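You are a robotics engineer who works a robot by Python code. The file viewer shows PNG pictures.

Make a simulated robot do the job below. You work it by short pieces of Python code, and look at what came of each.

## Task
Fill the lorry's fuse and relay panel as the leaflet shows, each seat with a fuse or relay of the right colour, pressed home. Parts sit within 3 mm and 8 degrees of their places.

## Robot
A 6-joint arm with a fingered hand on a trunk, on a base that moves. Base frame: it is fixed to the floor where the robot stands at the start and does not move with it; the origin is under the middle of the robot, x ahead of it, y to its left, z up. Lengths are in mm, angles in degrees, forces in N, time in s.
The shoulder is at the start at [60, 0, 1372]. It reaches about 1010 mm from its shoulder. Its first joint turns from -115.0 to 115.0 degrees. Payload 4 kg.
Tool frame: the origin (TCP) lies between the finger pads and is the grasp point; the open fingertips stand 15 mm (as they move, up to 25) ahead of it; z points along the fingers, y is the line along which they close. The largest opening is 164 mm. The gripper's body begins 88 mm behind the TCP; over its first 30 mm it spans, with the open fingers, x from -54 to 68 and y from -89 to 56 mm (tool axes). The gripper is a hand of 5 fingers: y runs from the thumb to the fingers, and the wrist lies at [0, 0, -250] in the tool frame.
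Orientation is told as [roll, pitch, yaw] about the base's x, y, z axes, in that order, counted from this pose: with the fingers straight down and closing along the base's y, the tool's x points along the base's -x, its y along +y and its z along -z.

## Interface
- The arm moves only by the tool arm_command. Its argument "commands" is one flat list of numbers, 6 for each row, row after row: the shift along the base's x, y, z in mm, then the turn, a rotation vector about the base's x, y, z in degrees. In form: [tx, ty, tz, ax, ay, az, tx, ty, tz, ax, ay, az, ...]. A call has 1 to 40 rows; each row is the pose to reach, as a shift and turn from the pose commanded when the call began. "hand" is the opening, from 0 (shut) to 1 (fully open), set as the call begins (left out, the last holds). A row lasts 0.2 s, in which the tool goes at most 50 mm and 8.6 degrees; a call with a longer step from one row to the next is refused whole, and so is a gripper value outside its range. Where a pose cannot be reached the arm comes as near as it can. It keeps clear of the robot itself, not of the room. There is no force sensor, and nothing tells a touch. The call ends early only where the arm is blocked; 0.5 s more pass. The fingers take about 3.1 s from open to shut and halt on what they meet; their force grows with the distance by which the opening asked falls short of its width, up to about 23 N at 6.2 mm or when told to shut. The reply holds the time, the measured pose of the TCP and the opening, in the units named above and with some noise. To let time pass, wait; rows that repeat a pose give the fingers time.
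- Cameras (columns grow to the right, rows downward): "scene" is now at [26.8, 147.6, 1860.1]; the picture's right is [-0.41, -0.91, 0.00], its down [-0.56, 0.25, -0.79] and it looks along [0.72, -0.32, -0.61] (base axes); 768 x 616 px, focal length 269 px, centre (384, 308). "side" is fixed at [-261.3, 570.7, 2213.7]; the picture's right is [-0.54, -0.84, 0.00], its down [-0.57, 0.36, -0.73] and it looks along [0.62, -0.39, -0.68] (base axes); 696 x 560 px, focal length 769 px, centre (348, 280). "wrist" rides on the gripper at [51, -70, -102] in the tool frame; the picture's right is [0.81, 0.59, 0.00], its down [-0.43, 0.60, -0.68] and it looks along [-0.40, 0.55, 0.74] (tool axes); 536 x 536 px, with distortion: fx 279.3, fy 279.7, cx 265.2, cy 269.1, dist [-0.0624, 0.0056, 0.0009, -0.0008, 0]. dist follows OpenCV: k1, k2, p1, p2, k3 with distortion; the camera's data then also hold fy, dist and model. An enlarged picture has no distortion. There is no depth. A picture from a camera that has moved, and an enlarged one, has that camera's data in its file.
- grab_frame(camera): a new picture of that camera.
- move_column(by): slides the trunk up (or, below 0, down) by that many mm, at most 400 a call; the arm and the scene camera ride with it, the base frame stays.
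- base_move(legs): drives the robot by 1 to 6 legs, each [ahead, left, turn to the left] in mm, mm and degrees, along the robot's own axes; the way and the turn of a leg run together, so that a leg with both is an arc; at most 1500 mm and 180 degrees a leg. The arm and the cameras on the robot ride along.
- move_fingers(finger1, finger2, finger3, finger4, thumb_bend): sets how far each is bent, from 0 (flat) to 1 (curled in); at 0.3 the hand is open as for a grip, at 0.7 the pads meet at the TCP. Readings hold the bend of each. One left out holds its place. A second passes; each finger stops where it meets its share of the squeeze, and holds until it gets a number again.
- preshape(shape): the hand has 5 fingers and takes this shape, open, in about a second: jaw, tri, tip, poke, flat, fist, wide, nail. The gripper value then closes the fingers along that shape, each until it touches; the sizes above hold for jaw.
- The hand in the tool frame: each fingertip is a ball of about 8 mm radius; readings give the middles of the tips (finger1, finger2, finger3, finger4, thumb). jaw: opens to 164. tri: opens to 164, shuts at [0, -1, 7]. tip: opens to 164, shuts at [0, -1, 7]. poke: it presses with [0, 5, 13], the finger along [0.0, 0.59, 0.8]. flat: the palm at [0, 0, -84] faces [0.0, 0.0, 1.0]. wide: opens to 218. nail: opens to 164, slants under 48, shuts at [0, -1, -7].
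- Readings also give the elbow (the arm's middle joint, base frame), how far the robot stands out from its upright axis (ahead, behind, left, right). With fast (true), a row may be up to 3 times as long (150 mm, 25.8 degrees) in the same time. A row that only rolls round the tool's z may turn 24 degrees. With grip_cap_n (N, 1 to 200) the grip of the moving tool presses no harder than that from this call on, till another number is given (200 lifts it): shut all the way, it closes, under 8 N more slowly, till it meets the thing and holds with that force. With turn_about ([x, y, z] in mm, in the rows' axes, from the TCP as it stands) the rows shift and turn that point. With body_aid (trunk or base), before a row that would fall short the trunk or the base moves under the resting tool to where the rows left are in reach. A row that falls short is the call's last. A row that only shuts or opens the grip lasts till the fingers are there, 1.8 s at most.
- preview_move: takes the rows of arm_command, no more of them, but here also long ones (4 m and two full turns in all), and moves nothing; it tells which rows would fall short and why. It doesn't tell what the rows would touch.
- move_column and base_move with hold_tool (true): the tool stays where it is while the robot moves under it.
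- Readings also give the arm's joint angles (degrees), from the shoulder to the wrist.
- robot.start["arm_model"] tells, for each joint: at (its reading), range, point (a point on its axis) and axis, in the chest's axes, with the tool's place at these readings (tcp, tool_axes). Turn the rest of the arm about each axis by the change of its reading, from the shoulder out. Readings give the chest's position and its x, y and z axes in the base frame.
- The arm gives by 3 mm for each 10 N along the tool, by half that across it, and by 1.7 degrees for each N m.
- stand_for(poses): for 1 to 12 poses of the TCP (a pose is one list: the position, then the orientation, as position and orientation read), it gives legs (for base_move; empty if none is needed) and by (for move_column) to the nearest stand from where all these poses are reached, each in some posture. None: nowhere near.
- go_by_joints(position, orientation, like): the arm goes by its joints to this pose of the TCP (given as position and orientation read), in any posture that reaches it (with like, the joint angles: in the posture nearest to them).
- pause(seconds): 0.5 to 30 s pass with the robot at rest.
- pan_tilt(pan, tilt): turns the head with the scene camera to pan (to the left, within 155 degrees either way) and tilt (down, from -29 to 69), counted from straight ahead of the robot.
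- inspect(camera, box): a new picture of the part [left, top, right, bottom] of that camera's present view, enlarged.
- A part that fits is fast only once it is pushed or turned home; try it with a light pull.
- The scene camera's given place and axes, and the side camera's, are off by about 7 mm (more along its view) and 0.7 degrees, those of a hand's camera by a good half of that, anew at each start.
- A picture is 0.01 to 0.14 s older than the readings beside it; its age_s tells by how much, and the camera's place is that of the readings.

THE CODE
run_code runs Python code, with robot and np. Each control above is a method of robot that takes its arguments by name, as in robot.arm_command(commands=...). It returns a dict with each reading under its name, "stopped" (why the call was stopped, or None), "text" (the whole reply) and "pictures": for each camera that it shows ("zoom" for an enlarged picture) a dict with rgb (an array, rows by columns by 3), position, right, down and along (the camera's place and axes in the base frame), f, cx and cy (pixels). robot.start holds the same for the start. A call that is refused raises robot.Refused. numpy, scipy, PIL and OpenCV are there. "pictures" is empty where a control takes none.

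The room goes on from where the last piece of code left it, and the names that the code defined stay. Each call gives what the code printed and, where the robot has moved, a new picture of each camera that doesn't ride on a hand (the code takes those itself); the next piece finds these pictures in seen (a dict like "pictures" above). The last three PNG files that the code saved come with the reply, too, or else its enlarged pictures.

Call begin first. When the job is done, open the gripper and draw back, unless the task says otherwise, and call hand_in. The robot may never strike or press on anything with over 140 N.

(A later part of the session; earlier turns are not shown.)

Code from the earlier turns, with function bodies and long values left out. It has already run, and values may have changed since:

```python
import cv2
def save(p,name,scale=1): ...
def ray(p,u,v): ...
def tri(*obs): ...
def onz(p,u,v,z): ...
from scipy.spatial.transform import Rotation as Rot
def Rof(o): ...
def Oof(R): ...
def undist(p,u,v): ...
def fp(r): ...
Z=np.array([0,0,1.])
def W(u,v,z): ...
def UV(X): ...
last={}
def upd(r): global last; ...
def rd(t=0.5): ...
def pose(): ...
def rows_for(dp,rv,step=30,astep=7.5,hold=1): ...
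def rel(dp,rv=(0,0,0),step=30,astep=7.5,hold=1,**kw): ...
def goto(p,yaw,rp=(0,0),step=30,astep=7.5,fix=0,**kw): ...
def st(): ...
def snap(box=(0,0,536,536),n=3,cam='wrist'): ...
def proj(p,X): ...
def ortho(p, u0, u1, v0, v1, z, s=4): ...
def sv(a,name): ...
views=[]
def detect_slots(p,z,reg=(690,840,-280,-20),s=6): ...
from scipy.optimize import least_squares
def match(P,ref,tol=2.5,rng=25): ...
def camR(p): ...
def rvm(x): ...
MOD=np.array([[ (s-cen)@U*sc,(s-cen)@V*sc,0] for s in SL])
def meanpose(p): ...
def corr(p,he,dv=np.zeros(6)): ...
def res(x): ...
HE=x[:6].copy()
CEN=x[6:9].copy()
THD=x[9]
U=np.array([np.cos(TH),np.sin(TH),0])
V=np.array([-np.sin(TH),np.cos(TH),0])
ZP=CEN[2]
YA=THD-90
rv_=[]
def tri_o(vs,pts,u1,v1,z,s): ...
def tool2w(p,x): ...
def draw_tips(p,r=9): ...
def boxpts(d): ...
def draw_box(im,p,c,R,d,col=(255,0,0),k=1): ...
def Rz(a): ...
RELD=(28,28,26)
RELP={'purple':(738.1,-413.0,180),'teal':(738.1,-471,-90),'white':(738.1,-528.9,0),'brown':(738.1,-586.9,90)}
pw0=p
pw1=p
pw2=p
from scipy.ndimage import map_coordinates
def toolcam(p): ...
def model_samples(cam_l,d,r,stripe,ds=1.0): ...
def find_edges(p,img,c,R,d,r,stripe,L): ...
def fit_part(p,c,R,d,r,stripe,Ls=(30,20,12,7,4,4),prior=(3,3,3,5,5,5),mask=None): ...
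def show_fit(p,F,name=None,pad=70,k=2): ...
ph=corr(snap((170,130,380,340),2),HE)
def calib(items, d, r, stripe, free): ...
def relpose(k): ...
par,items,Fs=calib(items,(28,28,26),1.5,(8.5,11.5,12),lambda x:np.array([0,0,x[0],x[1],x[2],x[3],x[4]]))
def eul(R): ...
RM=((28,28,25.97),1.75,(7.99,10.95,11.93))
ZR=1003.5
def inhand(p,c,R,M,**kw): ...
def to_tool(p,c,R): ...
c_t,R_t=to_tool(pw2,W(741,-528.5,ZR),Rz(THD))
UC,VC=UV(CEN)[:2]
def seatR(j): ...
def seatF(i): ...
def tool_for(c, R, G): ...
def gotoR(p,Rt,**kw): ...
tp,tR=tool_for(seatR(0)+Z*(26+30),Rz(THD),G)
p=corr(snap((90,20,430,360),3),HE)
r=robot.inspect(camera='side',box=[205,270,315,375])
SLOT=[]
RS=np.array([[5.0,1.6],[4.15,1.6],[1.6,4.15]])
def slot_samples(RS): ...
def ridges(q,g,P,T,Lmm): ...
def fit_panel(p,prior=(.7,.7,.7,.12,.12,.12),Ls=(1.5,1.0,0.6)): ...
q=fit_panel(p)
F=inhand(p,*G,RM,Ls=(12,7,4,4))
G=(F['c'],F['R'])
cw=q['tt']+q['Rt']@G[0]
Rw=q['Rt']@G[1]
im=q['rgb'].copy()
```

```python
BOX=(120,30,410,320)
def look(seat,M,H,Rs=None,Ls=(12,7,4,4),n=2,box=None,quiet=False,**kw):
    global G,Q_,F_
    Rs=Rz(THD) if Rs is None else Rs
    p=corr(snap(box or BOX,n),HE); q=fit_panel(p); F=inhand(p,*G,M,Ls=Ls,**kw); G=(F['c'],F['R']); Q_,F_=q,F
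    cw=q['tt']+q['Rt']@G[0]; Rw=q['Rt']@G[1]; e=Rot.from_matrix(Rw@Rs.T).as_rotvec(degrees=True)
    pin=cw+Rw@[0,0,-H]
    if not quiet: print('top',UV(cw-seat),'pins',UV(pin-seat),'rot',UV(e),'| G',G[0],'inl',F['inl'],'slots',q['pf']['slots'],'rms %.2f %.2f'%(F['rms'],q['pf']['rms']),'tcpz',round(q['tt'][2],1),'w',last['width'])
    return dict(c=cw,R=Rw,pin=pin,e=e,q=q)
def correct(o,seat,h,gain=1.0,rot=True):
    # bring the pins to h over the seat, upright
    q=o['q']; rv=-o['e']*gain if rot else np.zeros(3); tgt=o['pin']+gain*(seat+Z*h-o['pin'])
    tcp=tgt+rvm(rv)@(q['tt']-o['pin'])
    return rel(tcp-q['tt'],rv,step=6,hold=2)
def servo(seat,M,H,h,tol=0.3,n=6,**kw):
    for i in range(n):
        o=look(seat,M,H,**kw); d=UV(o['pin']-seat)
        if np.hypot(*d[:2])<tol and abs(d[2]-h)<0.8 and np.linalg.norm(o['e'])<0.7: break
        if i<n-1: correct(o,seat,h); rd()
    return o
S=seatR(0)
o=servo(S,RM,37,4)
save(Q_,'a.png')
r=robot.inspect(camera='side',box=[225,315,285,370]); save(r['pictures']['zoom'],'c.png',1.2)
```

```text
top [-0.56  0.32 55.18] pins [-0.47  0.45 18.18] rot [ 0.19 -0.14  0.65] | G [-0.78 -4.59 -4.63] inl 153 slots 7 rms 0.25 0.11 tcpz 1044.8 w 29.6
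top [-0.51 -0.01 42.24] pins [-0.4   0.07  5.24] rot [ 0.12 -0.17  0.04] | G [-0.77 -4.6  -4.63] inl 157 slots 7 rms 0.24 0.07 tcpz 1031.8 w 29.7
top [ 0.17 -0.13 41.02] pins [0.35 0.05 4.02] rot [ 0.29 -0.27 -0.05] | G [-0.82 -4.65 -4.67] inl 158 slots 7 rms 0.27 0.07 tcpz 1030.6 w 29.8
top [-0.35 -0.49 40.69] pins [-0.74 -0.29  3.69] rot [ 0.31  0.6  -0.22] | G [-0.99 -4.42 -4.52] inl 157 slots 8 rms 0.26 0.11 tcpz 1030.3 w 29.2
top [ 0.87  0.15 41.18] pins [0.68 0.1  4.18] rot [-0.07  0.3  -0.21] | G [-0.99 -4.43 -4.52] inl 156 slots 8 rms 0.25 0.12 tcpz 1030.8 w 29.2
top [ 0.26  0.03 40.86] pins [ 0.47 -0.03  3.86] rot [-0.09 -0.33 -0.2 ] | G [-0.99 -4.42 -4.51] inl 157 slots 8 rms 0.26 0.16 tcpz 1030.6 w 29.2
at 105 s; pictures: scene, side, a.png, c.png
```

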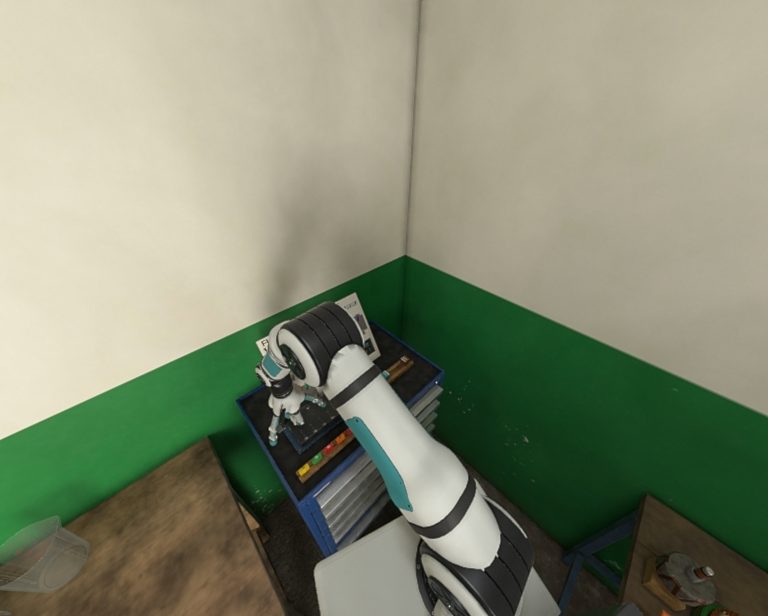

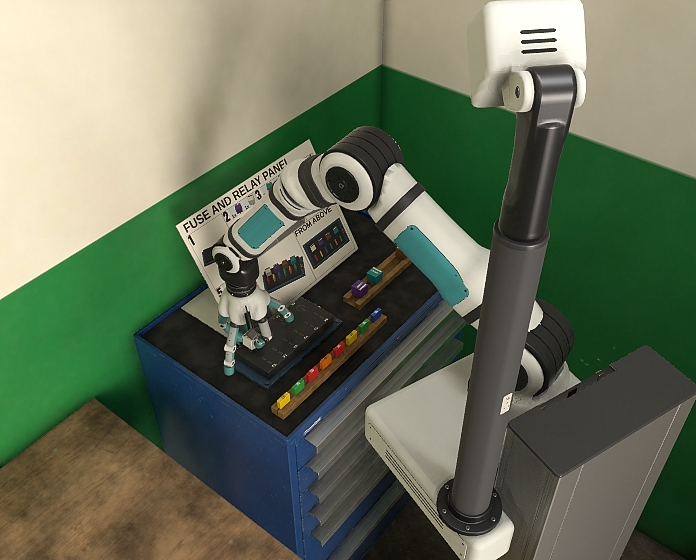

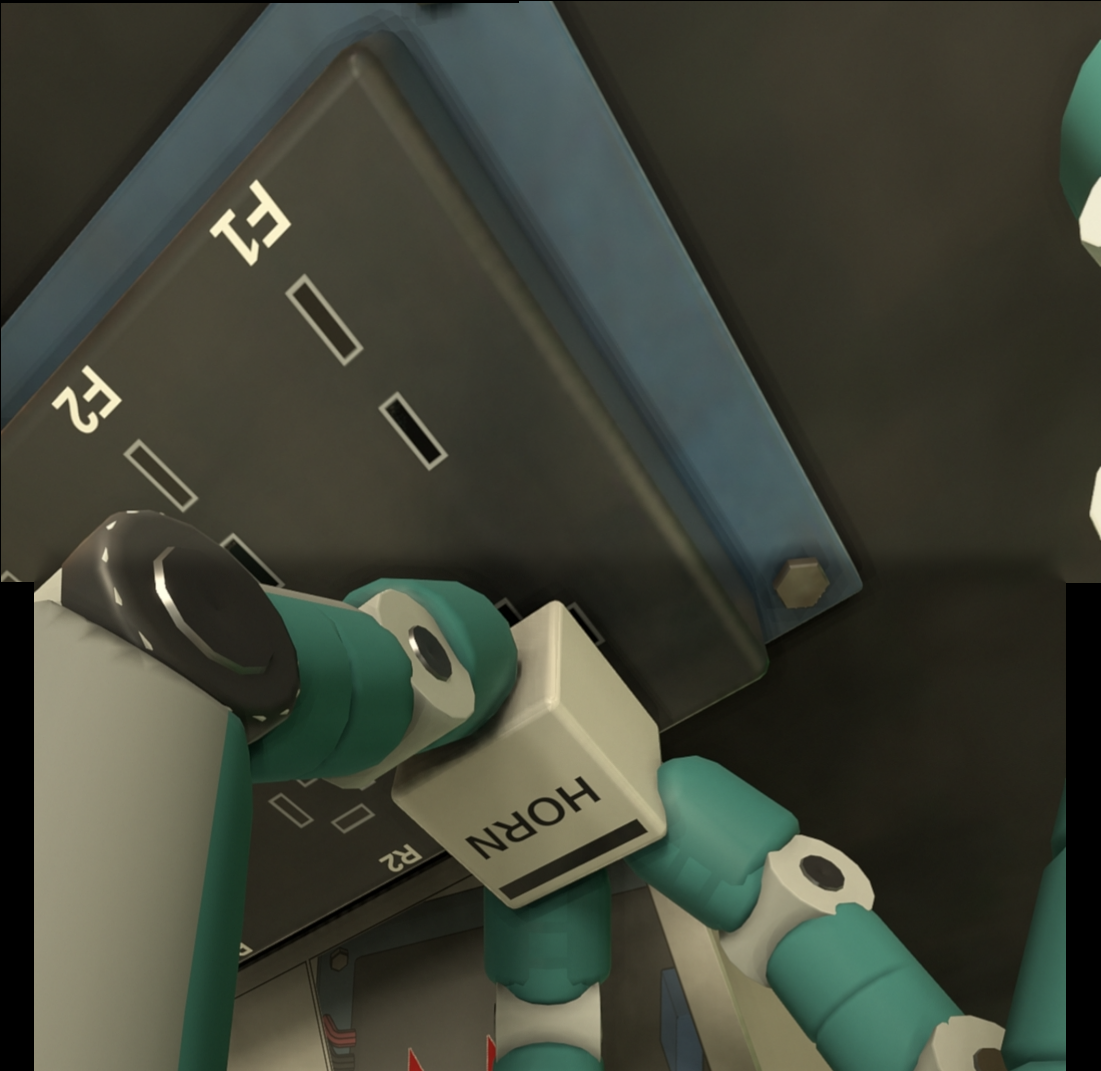

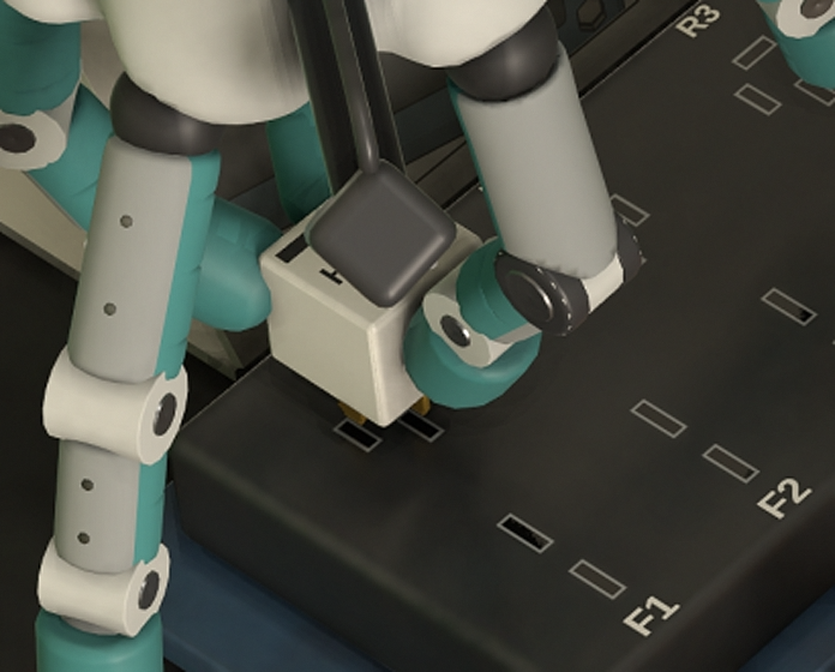

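```python
rel(-0.3*U-3*Z,hold=2); rd(); o=look(S,RM,37)
for i in range(2):
    d=UV(o['pin']-S); rel(-0.5*d[0]*U-0.5*d[1]*V-2.5*Z,hold=2); rd(); o=look(S,RM,37)
r=robot.inspect(camera='side',box=[225,315,285,370]); save(r['pictures']['zoom'],'c.png',1.2)
```

```text
top [ 0.31  0.53 37.47] pins [0.26 1.07 0.47] rot [0.83 0.09 0.  ] | G [-1.04 -4.39 -4.36] inl 160 slots 7 rms 0.28 0.09 tcpz 1027.3 w 28.8
top [-0.2  -0.27 35.83] pins [-0.47  0.38 -1.16] rot [1.01 0.41 0.04] | G [-1.05 -4.39 -4.39] inl 160 slots 7 rms 0.27 0.11 tcpz 1025.7 w 28.8
top [-0.14 -0.04 34.24] pins [-0.46  0.34 -2.76] rot [0.59 0.5  0.44] | G [-0.72 -4.33 -4.64] inl 163 slots 7 rms 0.27 0.10 tcpz 1023.8 w 29.1
at 109 s; pictures: scene, side, c.png
```

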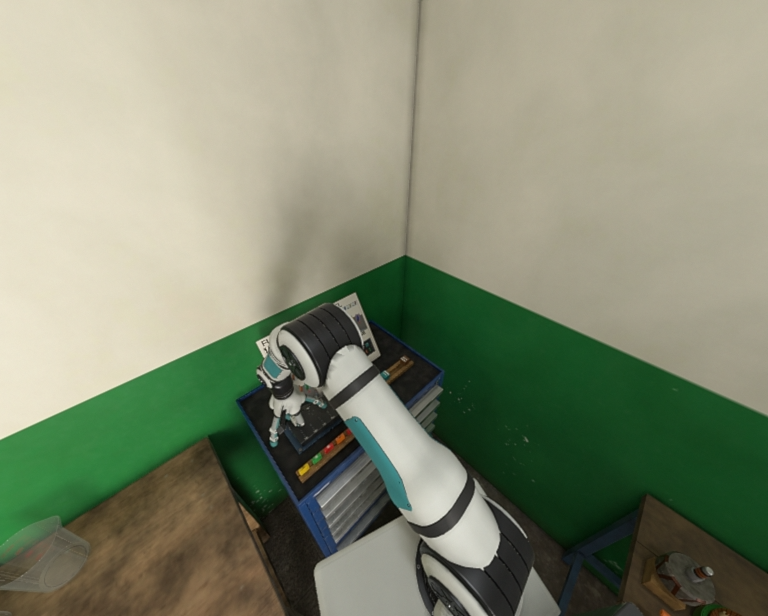

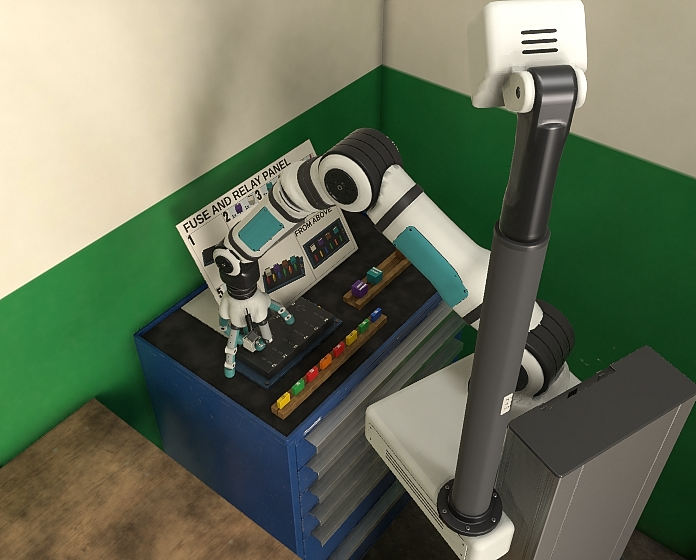

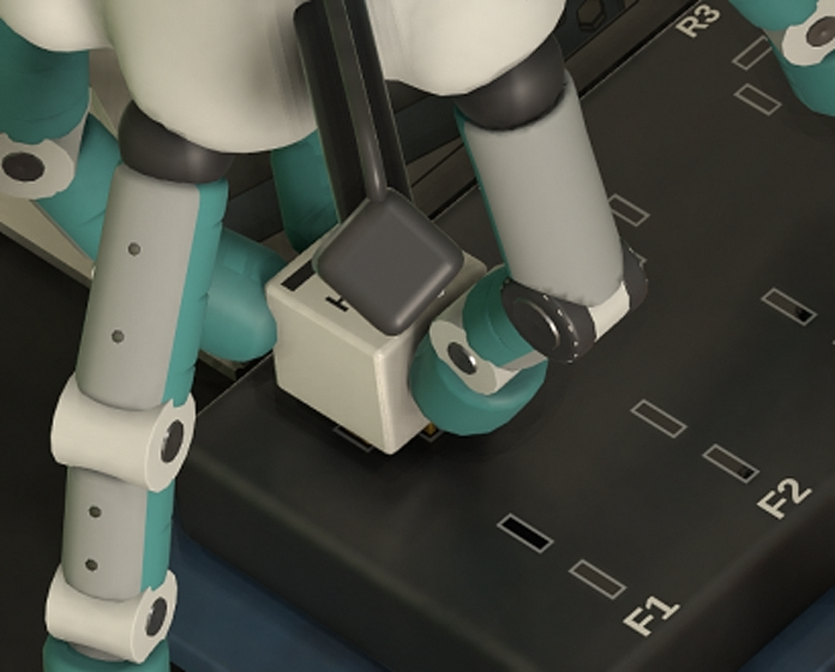

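```python
for i in range(4):
    rel(-2.5*Z,hold=2); rd(); o=look(S,RM,37); print('   ',UV(last['position']),last['fingertips'][1:3],last['fingertips'][4])
    if UV(o['c']-S)[2]<26.4: break
r=robot.inspect(camera='side',box=[225,315,285,370]); save(r['pictures']['zoom'],'c.png',1.2)
```

```text
top [-0.12  0.25 33.19] pins [-0.44  0.33 -3.81] rot [0.13 0.49 0.42] | G [-0.68 -4.32 -4.78] inl 159 slots 7 rms 0.28 0.12 tcpz 1022.7 w 28.9
    [ 806.57 -122.85 1022.5 ] [[11.1, 14.1, 4.4], [-11.2, 14.5, 6.5]] [0.2, -22.8, 5.4]
top [-0.25  0.41 32.18] pins [-0.46  0.34 -4.82] rot [-0.1   0.33  0.39] | G [-0.68 -4.28 -4.91] inl 159 slots 7 rms 0.28 0.11 tcpz 1021.5 w 29.0
    [ 805.3  -121.33 1020.6 ] [[11.1, 14.1, 4.4], [-11.2, 14.5, 6.5]] [0.2, -22.8, 5.4]
top [-0.14 -0.03 31.2 ] pins [-0.5   0.39 -5.79] rot [0.66 0.55 0.35] | G [-0.87 -4.22 -5.43] inl 159 slots 7 rms 0.27 0.11 tcpz 1020.0 w 30.0
    [ 805.13 -122.12 1019.7 ] [[11.6, 14.6, 3.2], [-10.6, 14.8, 5.0]] [0.2, -22.8, 5.4]
top [-0.08 -0.17 30.57] pins [-0.53  0.42 -6.42] rot [0.92 0.69 0.23] | G [-0.93 -4.17 -5.73] inl 160 slots 7 rms 0.27 0.12 tcpz 1019.1 w 30.3
    [ 806.46 -120.79 1019.5 ] [[10.2, 14.7, 4.1], [-10.6, 14.8, 5.0]] [0.2, -22.8, 5.4]
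at 114 s; pictures: scene, side, c.png
```

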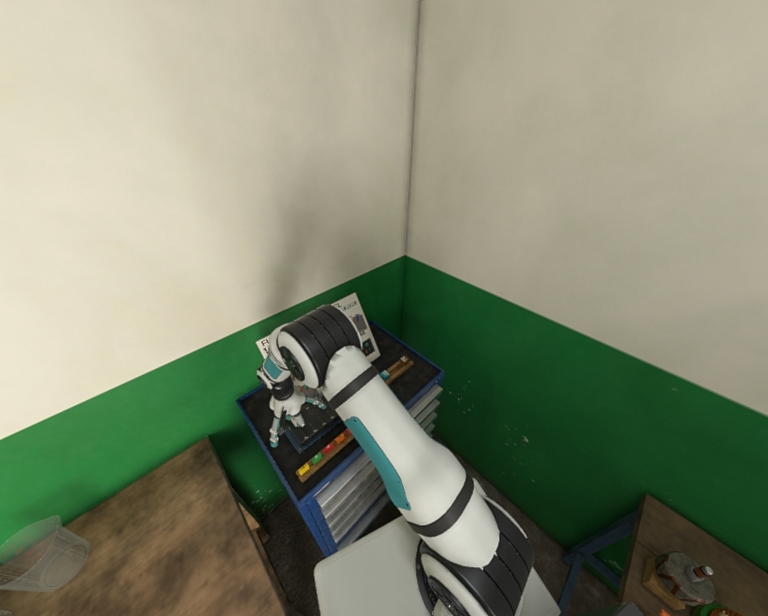

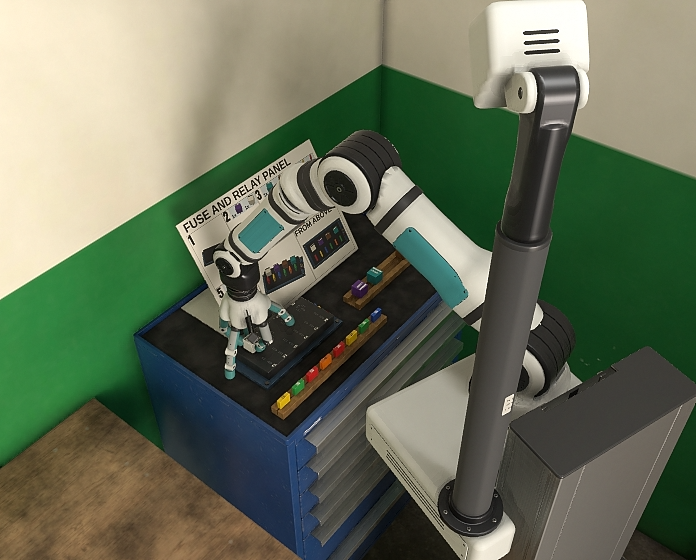

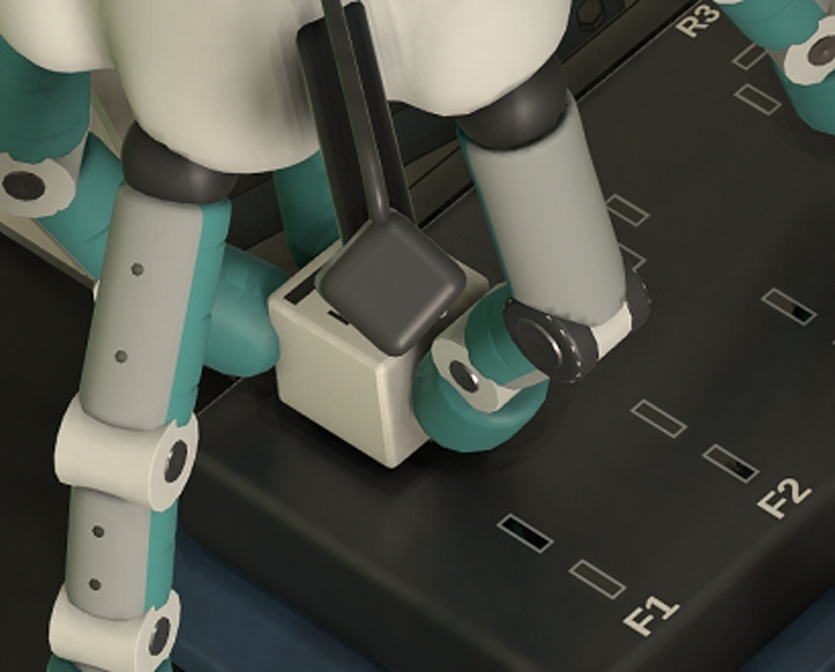

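```python
zc=1012.6
for i in range(6):
    rel(-2.5*Z,hold=2); zc-=2.5; rd(); o=look(S,RM,37); print('    give',round(o['q']['tt'][2]-zc,1),last['fingertips'][1:3],last['fingertips'][4])
    if UV(o['c']-S)[2]<26.4 or G[0][2]<-9 or last['stopped']: break
r=robot.inspect(camera='side',box=[225,315,285,370]); save(r['pictures']['zoom'],'c.png',1.2)
```

```text
top [-0.15 -0.13 26.55] pins [ -0.43   0.39 -10.44] rot [0.81 0.43 0.24] | G [-0.95 -4.12 -5.53] inl 161 slots 7 rms 0.26 0.16 tcpz 1015.2 w 30.3
    give 5.1 [[10.2, 14.7, 4.1], [-10.6, 14.8, 5.0]] [0.2, -22.8, 5.4]
top [-0.25  0.18 26.25] pins [ -0.4    0.31 -10.75] rot [0.21 0.22 0.22] | G [-0.86 -4.21 -5.86] inl 157 slots 7 rms 0.24 0.16 tcpz 1014.6 w 30.5
    give 7.0 [[11.6, 15.1, 3.8], [-10.6, 14.8, 5.0]] [0.2, -22.8, 5.4]
at 116 s; pictures: scene, side, c.png
```

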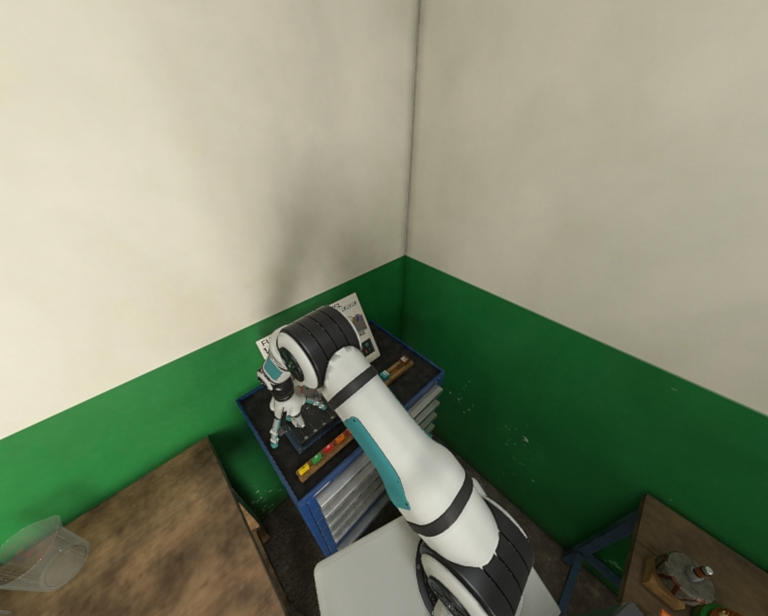

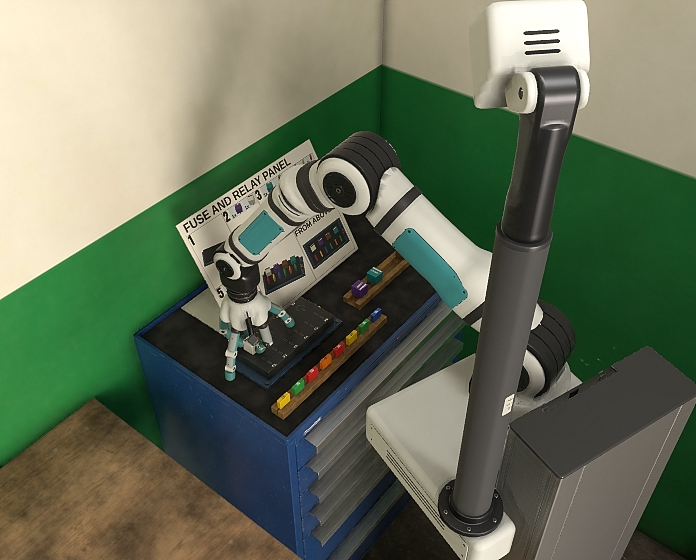

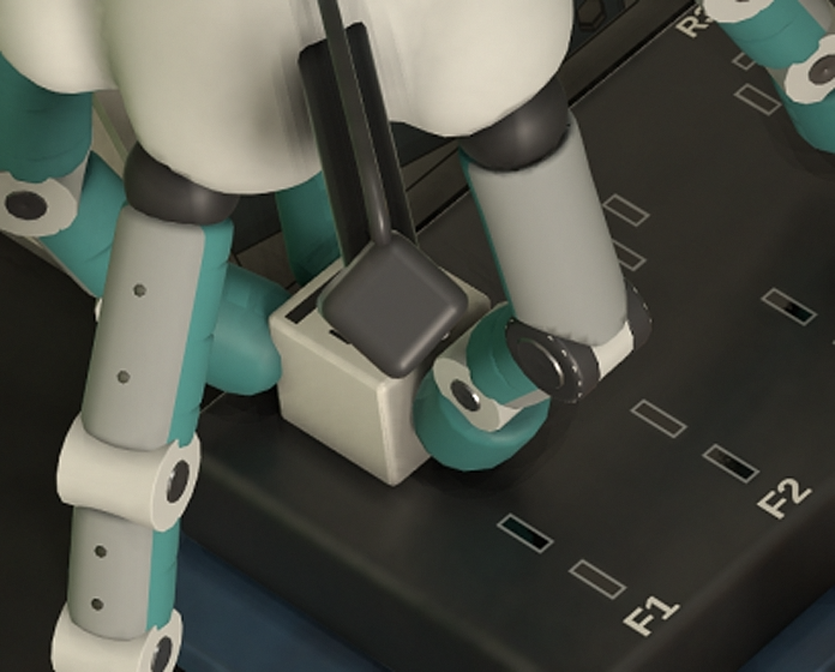

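```python
rel(-2.5*Z,hold=2); zc-=2.5; rd(); o=look(S,RM,37); print('    give',round(o['q']['tt'][2]-zc,1))
rel(Z*(1015.3-zc),step=4,hold=2); rd(); o=look(S,RM,37)
r=upd(robot.arm_command(commands=[0,0,0,0,0,0]*4,hand=0.28)); rd(1); fp(last)
def check(seat,M,Rs=None,h=26,box=None,name=None,Ls=(10,6,4)):
    p=corr(snap(box or BOX,2),HE); q=fit_panel(p); F=fit_part(q,seat+Z*h,Rz(THD) if Rs is None else Rs,*M,Ls=Ls)
    print('check top',UV(F['c']-seat),eul(F['R']),'inl',F['inl'],F['n'],'slots',q['pf']['slots'])
    if name: show_fit(q,F,name,pad=150,k=1)
    return q,F
check(S,RM,name='a.png')
rel(-2*U+Z*30,step=10); rel(-30*U+Z*60); st()
r=robot.inspect(camera='side',box=[225,305,295,370]); save(r['pictures']['zoom'],'c.png',1.2)
```

```text
top [-3.75  1.16 26.14] pins [  1.67  -0.38 -10.43] rot [-2.6  -8.37  2.82] | G [-0.1  -6.27 -7.69] inl 79 slots 6 rms 0.52 0.12 tcpz 1012.8 w 30.8
    give 7.7
top [-0.29  0.24 26.32] pins [ -0.56   0.33 -10.68] rot [0.13 0.41 0.05] | G [-0.6  -3.02 -6.39] inl 168 slots 6 rms 0.28 0.12 tcpz 1014.1 w 29.9
45.6 [0.0, 0.59, 0.59, 0.0, 0.59] [[110.9, -36.4, -9.1], [18.2, 24.2, 6.0], [-18.2, 24.9, 5.8], [-112.8, -37.1, -10.9], [-0.2, -31.4, 6.9]] 122.1
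check top [-0.28  0.2  26.25] [0.13 0.21 0.17] inl 191 198 slots 6
t 124.3 uvz [ 772.85 -122.95 1105.  ] ori [1.8, -3.1, -71.0] w 45.6 j [-23.1, 36.9, 0.0, 101.2, -4.9, 40.3, 7.8] chest [198.7, -56.7, 1371.0]
at 124 s; pictures: scene, side, a.png, c.png
```

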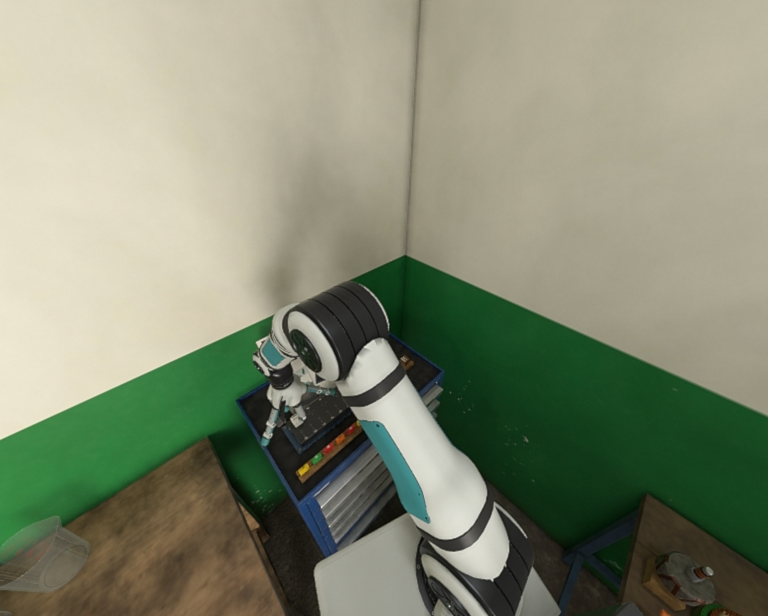

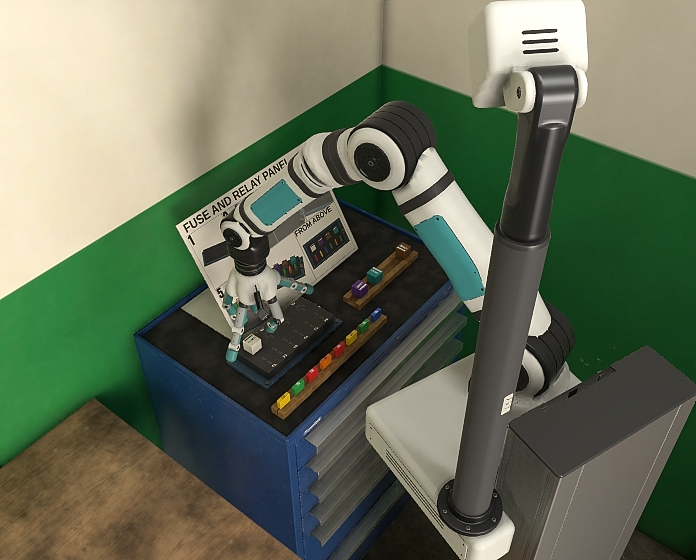

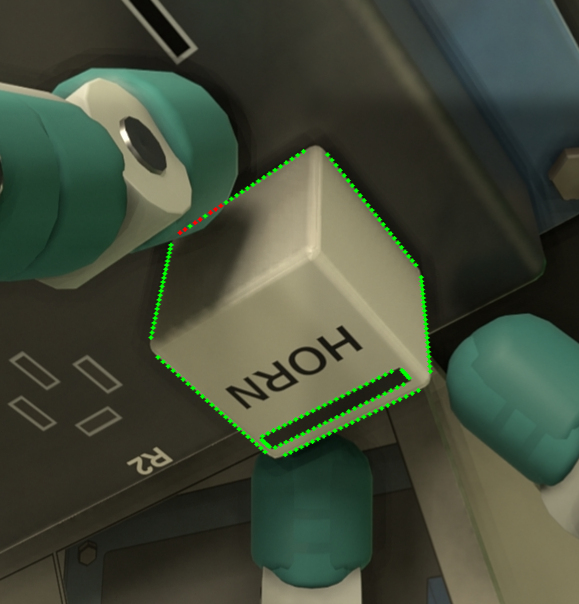

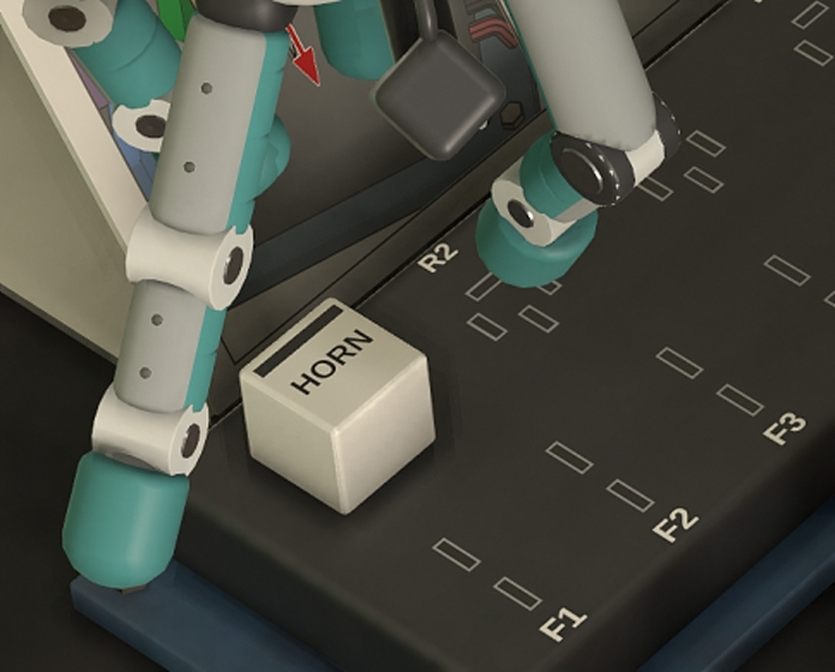

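```python
r=upd(robot.arm_command(commands=[0,0,0,0,0,0],hand=0.33))
goto(W(725,-413,1110),YA-90); st()
c=W(738.1,-412.8,ZR)
goto(c-4*U+Z*80,YA-180); st()
goto(c-4*U+Z*28,YA-180,fix=1); rd(); st(); fp(last)
p=corr(snap((150,90,380,320),2),HE)
F=fit_part(p,c,Rz(THD+180),*RM,Ls=(15,10,6,4)); print(UV(F['c']),eul(F['R']),F['inl'],'in tool',to_tool(p,F['c'],F['R'])[0])
sv(draw_box(draw_tips(p,8),p,F['c'],F['R'],RELD),'a.png')
r=robot.inspect(camera='side',box=[310,220,420,330]); save(r['pictures']['zoom'],'b.png',1.2)
```

```text
t 128.4 uvz [ 727.02 -410.49 1109.1 ] ori [0.0, 0.1, -159.7] w 54.2 j [8.4, 39.6, 0.0, 95.3, 0.1, 44.9, 61.3] chest [201.1, -59.2, 1372.2]
t 131.5 uvz [ 734.27 -414.58 1084.8 ] ori [0.0, 0.3, 109.5] w 54.2 j [8.3, 43.0, 0.0, 93.5, -0.3, 43.3, 152.5] chest [201.0, -59.1, 1372.2]
t 133.5 uvz [ 733.01 -411.58 1030.9 ] ori [0.4, 0.3, 110.1] w 54.1 j [8.1, 49.2, 0.0, 92.1, -0.4, 38.9, 152.2] chest [201.3, -59.2, 1372.2]
54.1 [0.0, 0.57, 0.57, 0.0, 0.57] [[110.9, -36.4, -9.1], [21.7, 28.0, 7.4], [-20.8, 27.9, 6.8], [-112.8, -37.1, -10.9], [0.0, -35.7, 7.1]] 133.5
[ 738.   -413.05 1003.92] [  0.03  -0.18 179.92] 161 in tool [ 0.79 -5.94 27.06]
at 134 s; pictures: scene, side, a.png, b.png
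```

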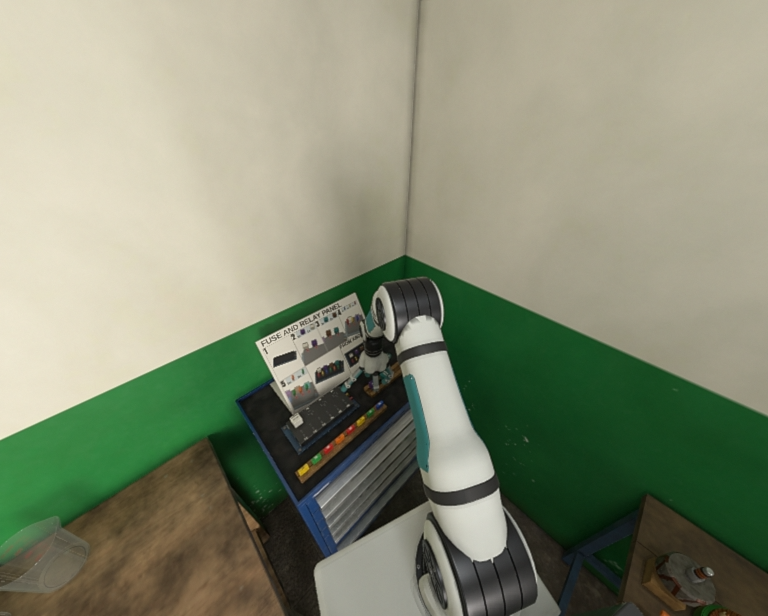

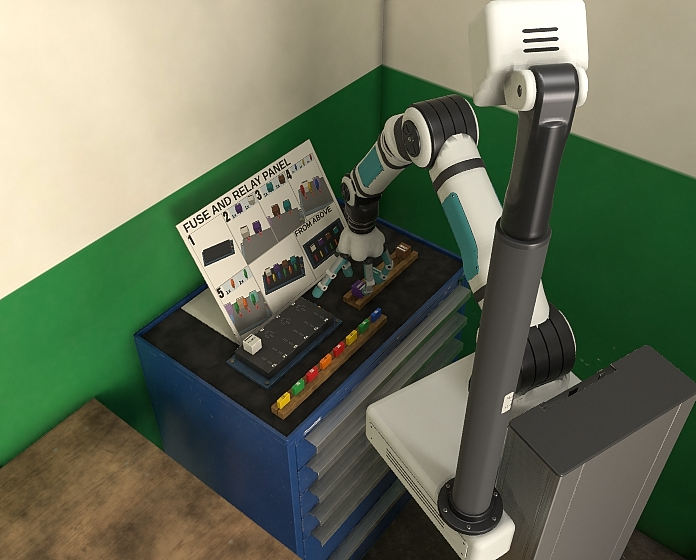

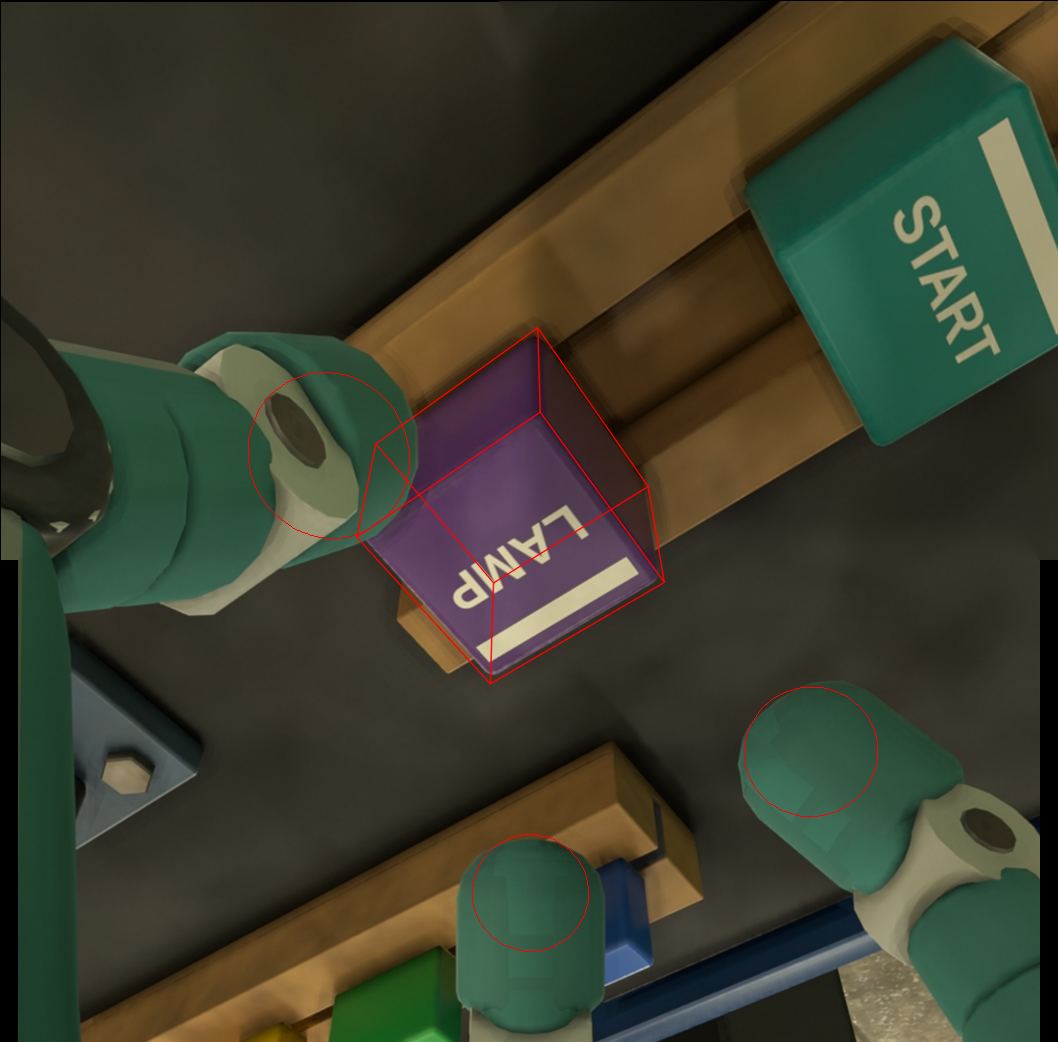

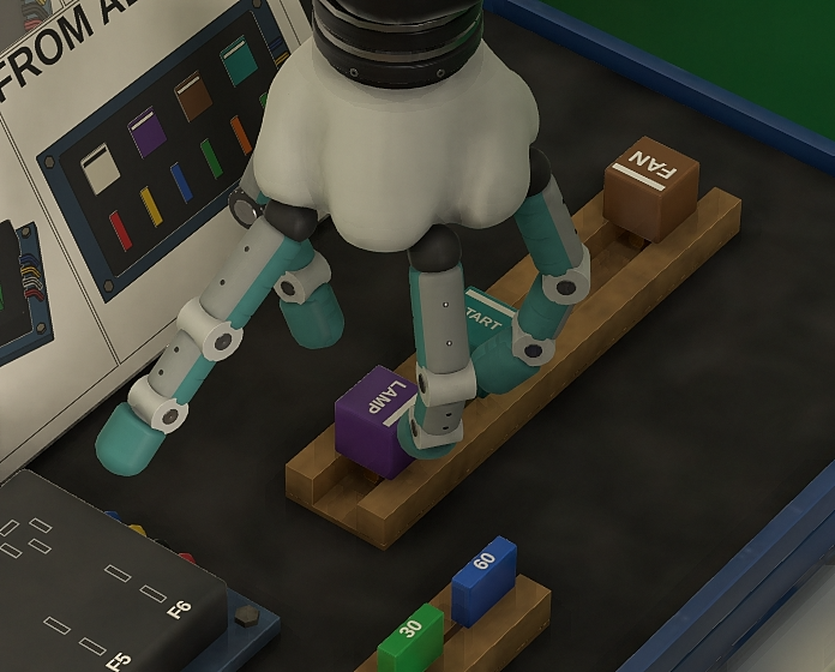

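```python
def approach(p,F,want,**kw):
    d=F['c']-(p['tt']+p['Rt']@np.array(want,float)); return d
d=approach(p,F,(0,-4.5,-3.5)); print(UV(d))
rel(d*[1,1,0]+Z*d[2]*0.3,step=10,grip_cap_n=8); rel(Z*d[2]*0.7,step=10); rd(); st()
p=corr(snap((170,130,380,340),2),HE); F=fit_part(p,F['c'],F['R'],*RM,Ls=(15,10,6,4)); G=to_tool(p,F['c'],F['R']); print(G[0],F['inl'])
r=upd(robot.move_fingers(finger2=0.7,finger3=0.7,thumb_bend=0.7)); fp(last); rd(1); fp(last)
p=corr(snap((170,130,380,340),2),HE); F=inhand(p,*G,RM); print(F['c'],eul(p['Rt']@F['R']),F['inl']); G=(F['c'],F['R']); show_fit(p,F,'a.png',pad=200,k=1)
r=robot.inspect(camera='side',box=[310,230,420,340]); save(r['pictures']['zoom'],'b.png',1.2)
```

```text
[  1.22  -0.9  -30.56]
t 135.5 uvz [ 734.68 -413.14 1000.7 ] ori [0.4, 0.3, 110.1] w 54.1 j [8.1, 52.9, 0.0, 90.5, -0.4, 36.8, 152.2] chest [199.9, -58.1, 1371.8]
[-0.43 -4.87 -2.97] 176
98.0 [0.0, 0.59, 0.59, 0.0, 0.64] [[110.9, -36.4, -9.1], [17.1, 23.2, 7.9], [-17.6, 22.3, 7.3], [-112.8, -37.1, -10.9], [-0.3, -24.1, 8.9]] 136.8
98.7 [0.0, 0.61, 0.62, 0.0, 0.66] [[110.9, -36.4, -9.1], [13.7, 18.9, 9.1], [-13.4, 18.9, 9.6], [-112.8, -37.1, -10.9], [-0.2, -22.0, 9.9]] 137.8
[  3.49 -11.12  -8.97] [ -3.6  -11.81 178.  ] 85
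at 138 s; pictures: scene, side, a.png, b.png
```

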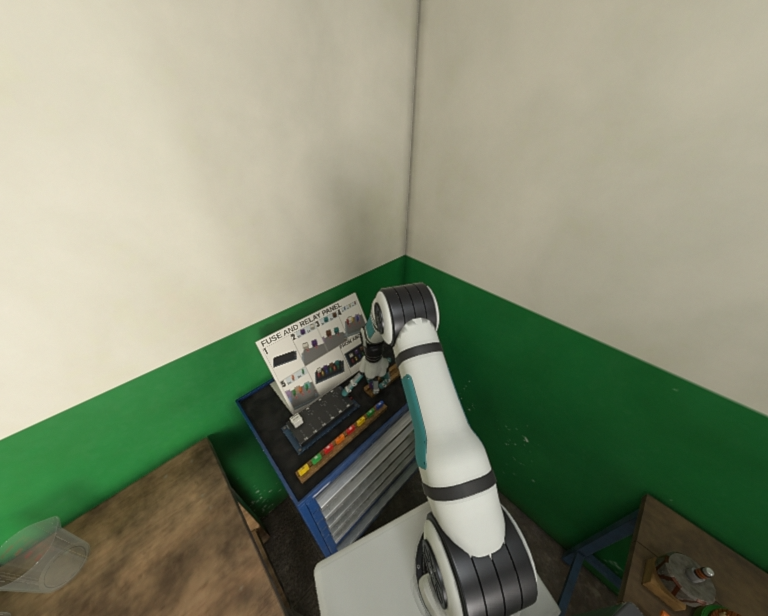

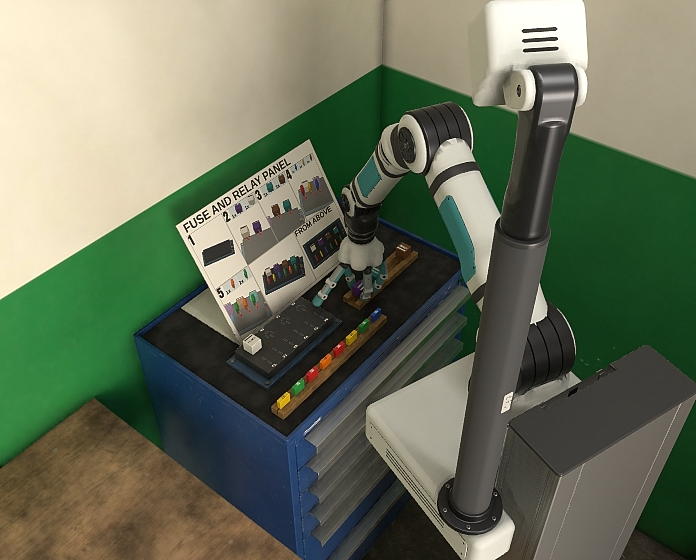

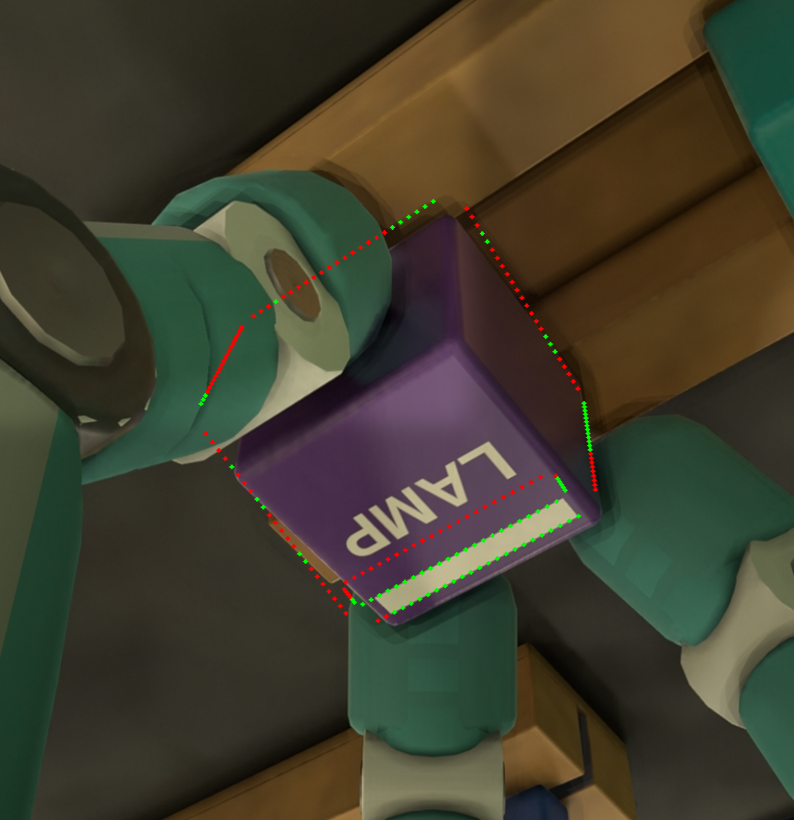

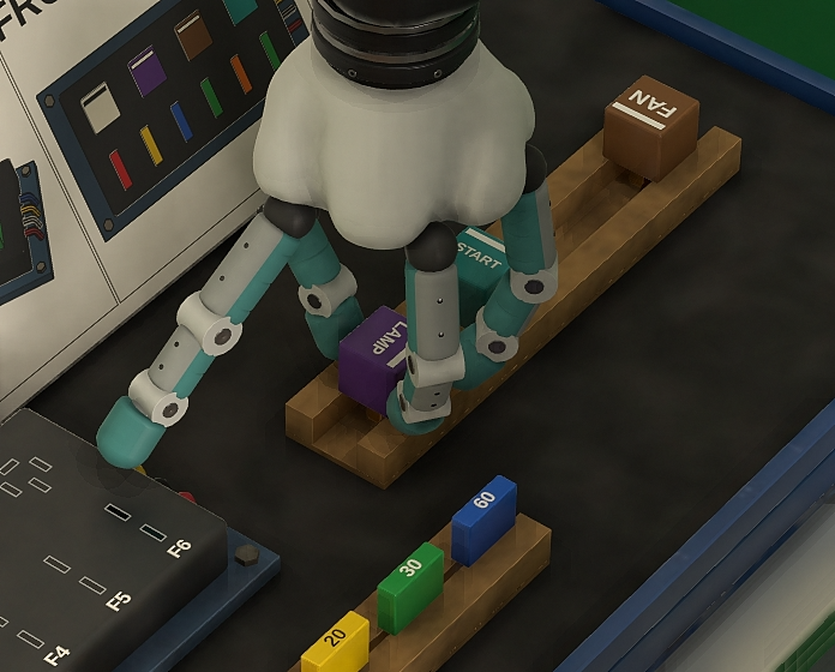

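```python
def fit_multi(p,c,R,M,rng=5,good=0.72,tilts=(0,),**kw):
    F=fit_part(p,c,R,*M,Ls=(8,5,4,4),**kw)
    if F['inl']>good*F['n']: return F
    img=cv2.GaussianBlur(p['rgb'].astype(np.float32),(0,0),2.5)
    gx=cv2.Sobel(img,cv2.CV_32F,1,0); gy=cv2.Sobel(img,cv2.CV_32F,0,1); cand=[]
    for Rr in [R]+[R@rvm(np.eye(3)[a]*t) for t in tilts if t for a in range(3)]:
        P,T,N,K=model_samples(Rr.T@(p['position']-c),*M)
        x=proj(p,c+P@Rr.T); t=proj(p,c+(P+0.1*T)@Rr.T)-x; t/=np.linalg.norm(t,axis=1)[:,None]; n=np.c_[-t[:,1],t[:,0]]
        for a in np.arange(-rng,rng+.1,0.5):
            for b in np.arange(-rng,rng+.1,0.5):
                cc=c+R@[a,b,0]; xx=np.round(proj(p,cc+P@Rr.T)).astype(int); xx=np.clip(xx,0,[img.shape[1]-1,img.shape[0]-1])
                g=np.linalg.norm(gx[xx[:,1],xx[:,0]]*n[:,:1]+gy[xx[:,1],xx[:,0]]*n[:,1:],axis=1)
                cand.append((np.minimum(g,35).sum(),cc,Rr))
    cand.sort(key=lambda a:-a[0]); best=F
    for s_,cc,Rr in cand[:8]:
        F=fit_part(p,cc,Rr,*M,Ls=(12,8,5,4,4),**kw)
        if F['inl']>best['inl']: best=F
        if best['inl']>good*best['n']: break
    return fit_part(p,best['c'],best['R'],*M,Ls=(5,4,4),**kw)
def inhand(p,c,R,M,Ls=None,**kw): return fit_multi(toolcam(p),c,R,M,tilts=(0,4,-4),**kw)
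G=to_tool(p,c,Rz(THD+180))
F=inhand(p,*G,RM); print(F['c'],eul(p['Rt']@F['R']),F['inl']); G=(F['c'],F['R'])
rel([0,0,20],step=5); rel([0,0,30],step=15,grip_cap_n=200); rd(1.0); st(); fp(last)
p=corr(snap((170,130,380,340),2),HE); F=inhand(p,*G,RM); print(F['c'],eul(p['Rt']@F['R']),F['inl']); G=(F['c'],F['R']); show_fit(p,F,'a.png',pad=200,k=1)
```

```text
[-0.41 -1.92 -2.5 ] [ -0.15   0.98 179.85] 154
t 141.1 uvz [ 733.4  -412.25 1050.7 ] ori [0.4, 0.2, 110.1] w 100.3 j [8.1, 47.0, 0.0, 92.5, -0.4, 40.7, 152.2] chest [199.9, -58.1, 1371.8]
100.3 [0.0, 0.57, 0.57, 0.0, 0.69] [[110.9, -36.4, -9.1], [14.1, 28.9, 11.4], [-12.9, 29.1, 11.5], [-112.8, -37.1, -10.9], [-0.4, -9.4, 5.7]] 141.1
[ 0.78  2.94 -3.48] [  -1.92    1.76 -173.89] 71
at 141 s; pictures: scene, side, a.png
```

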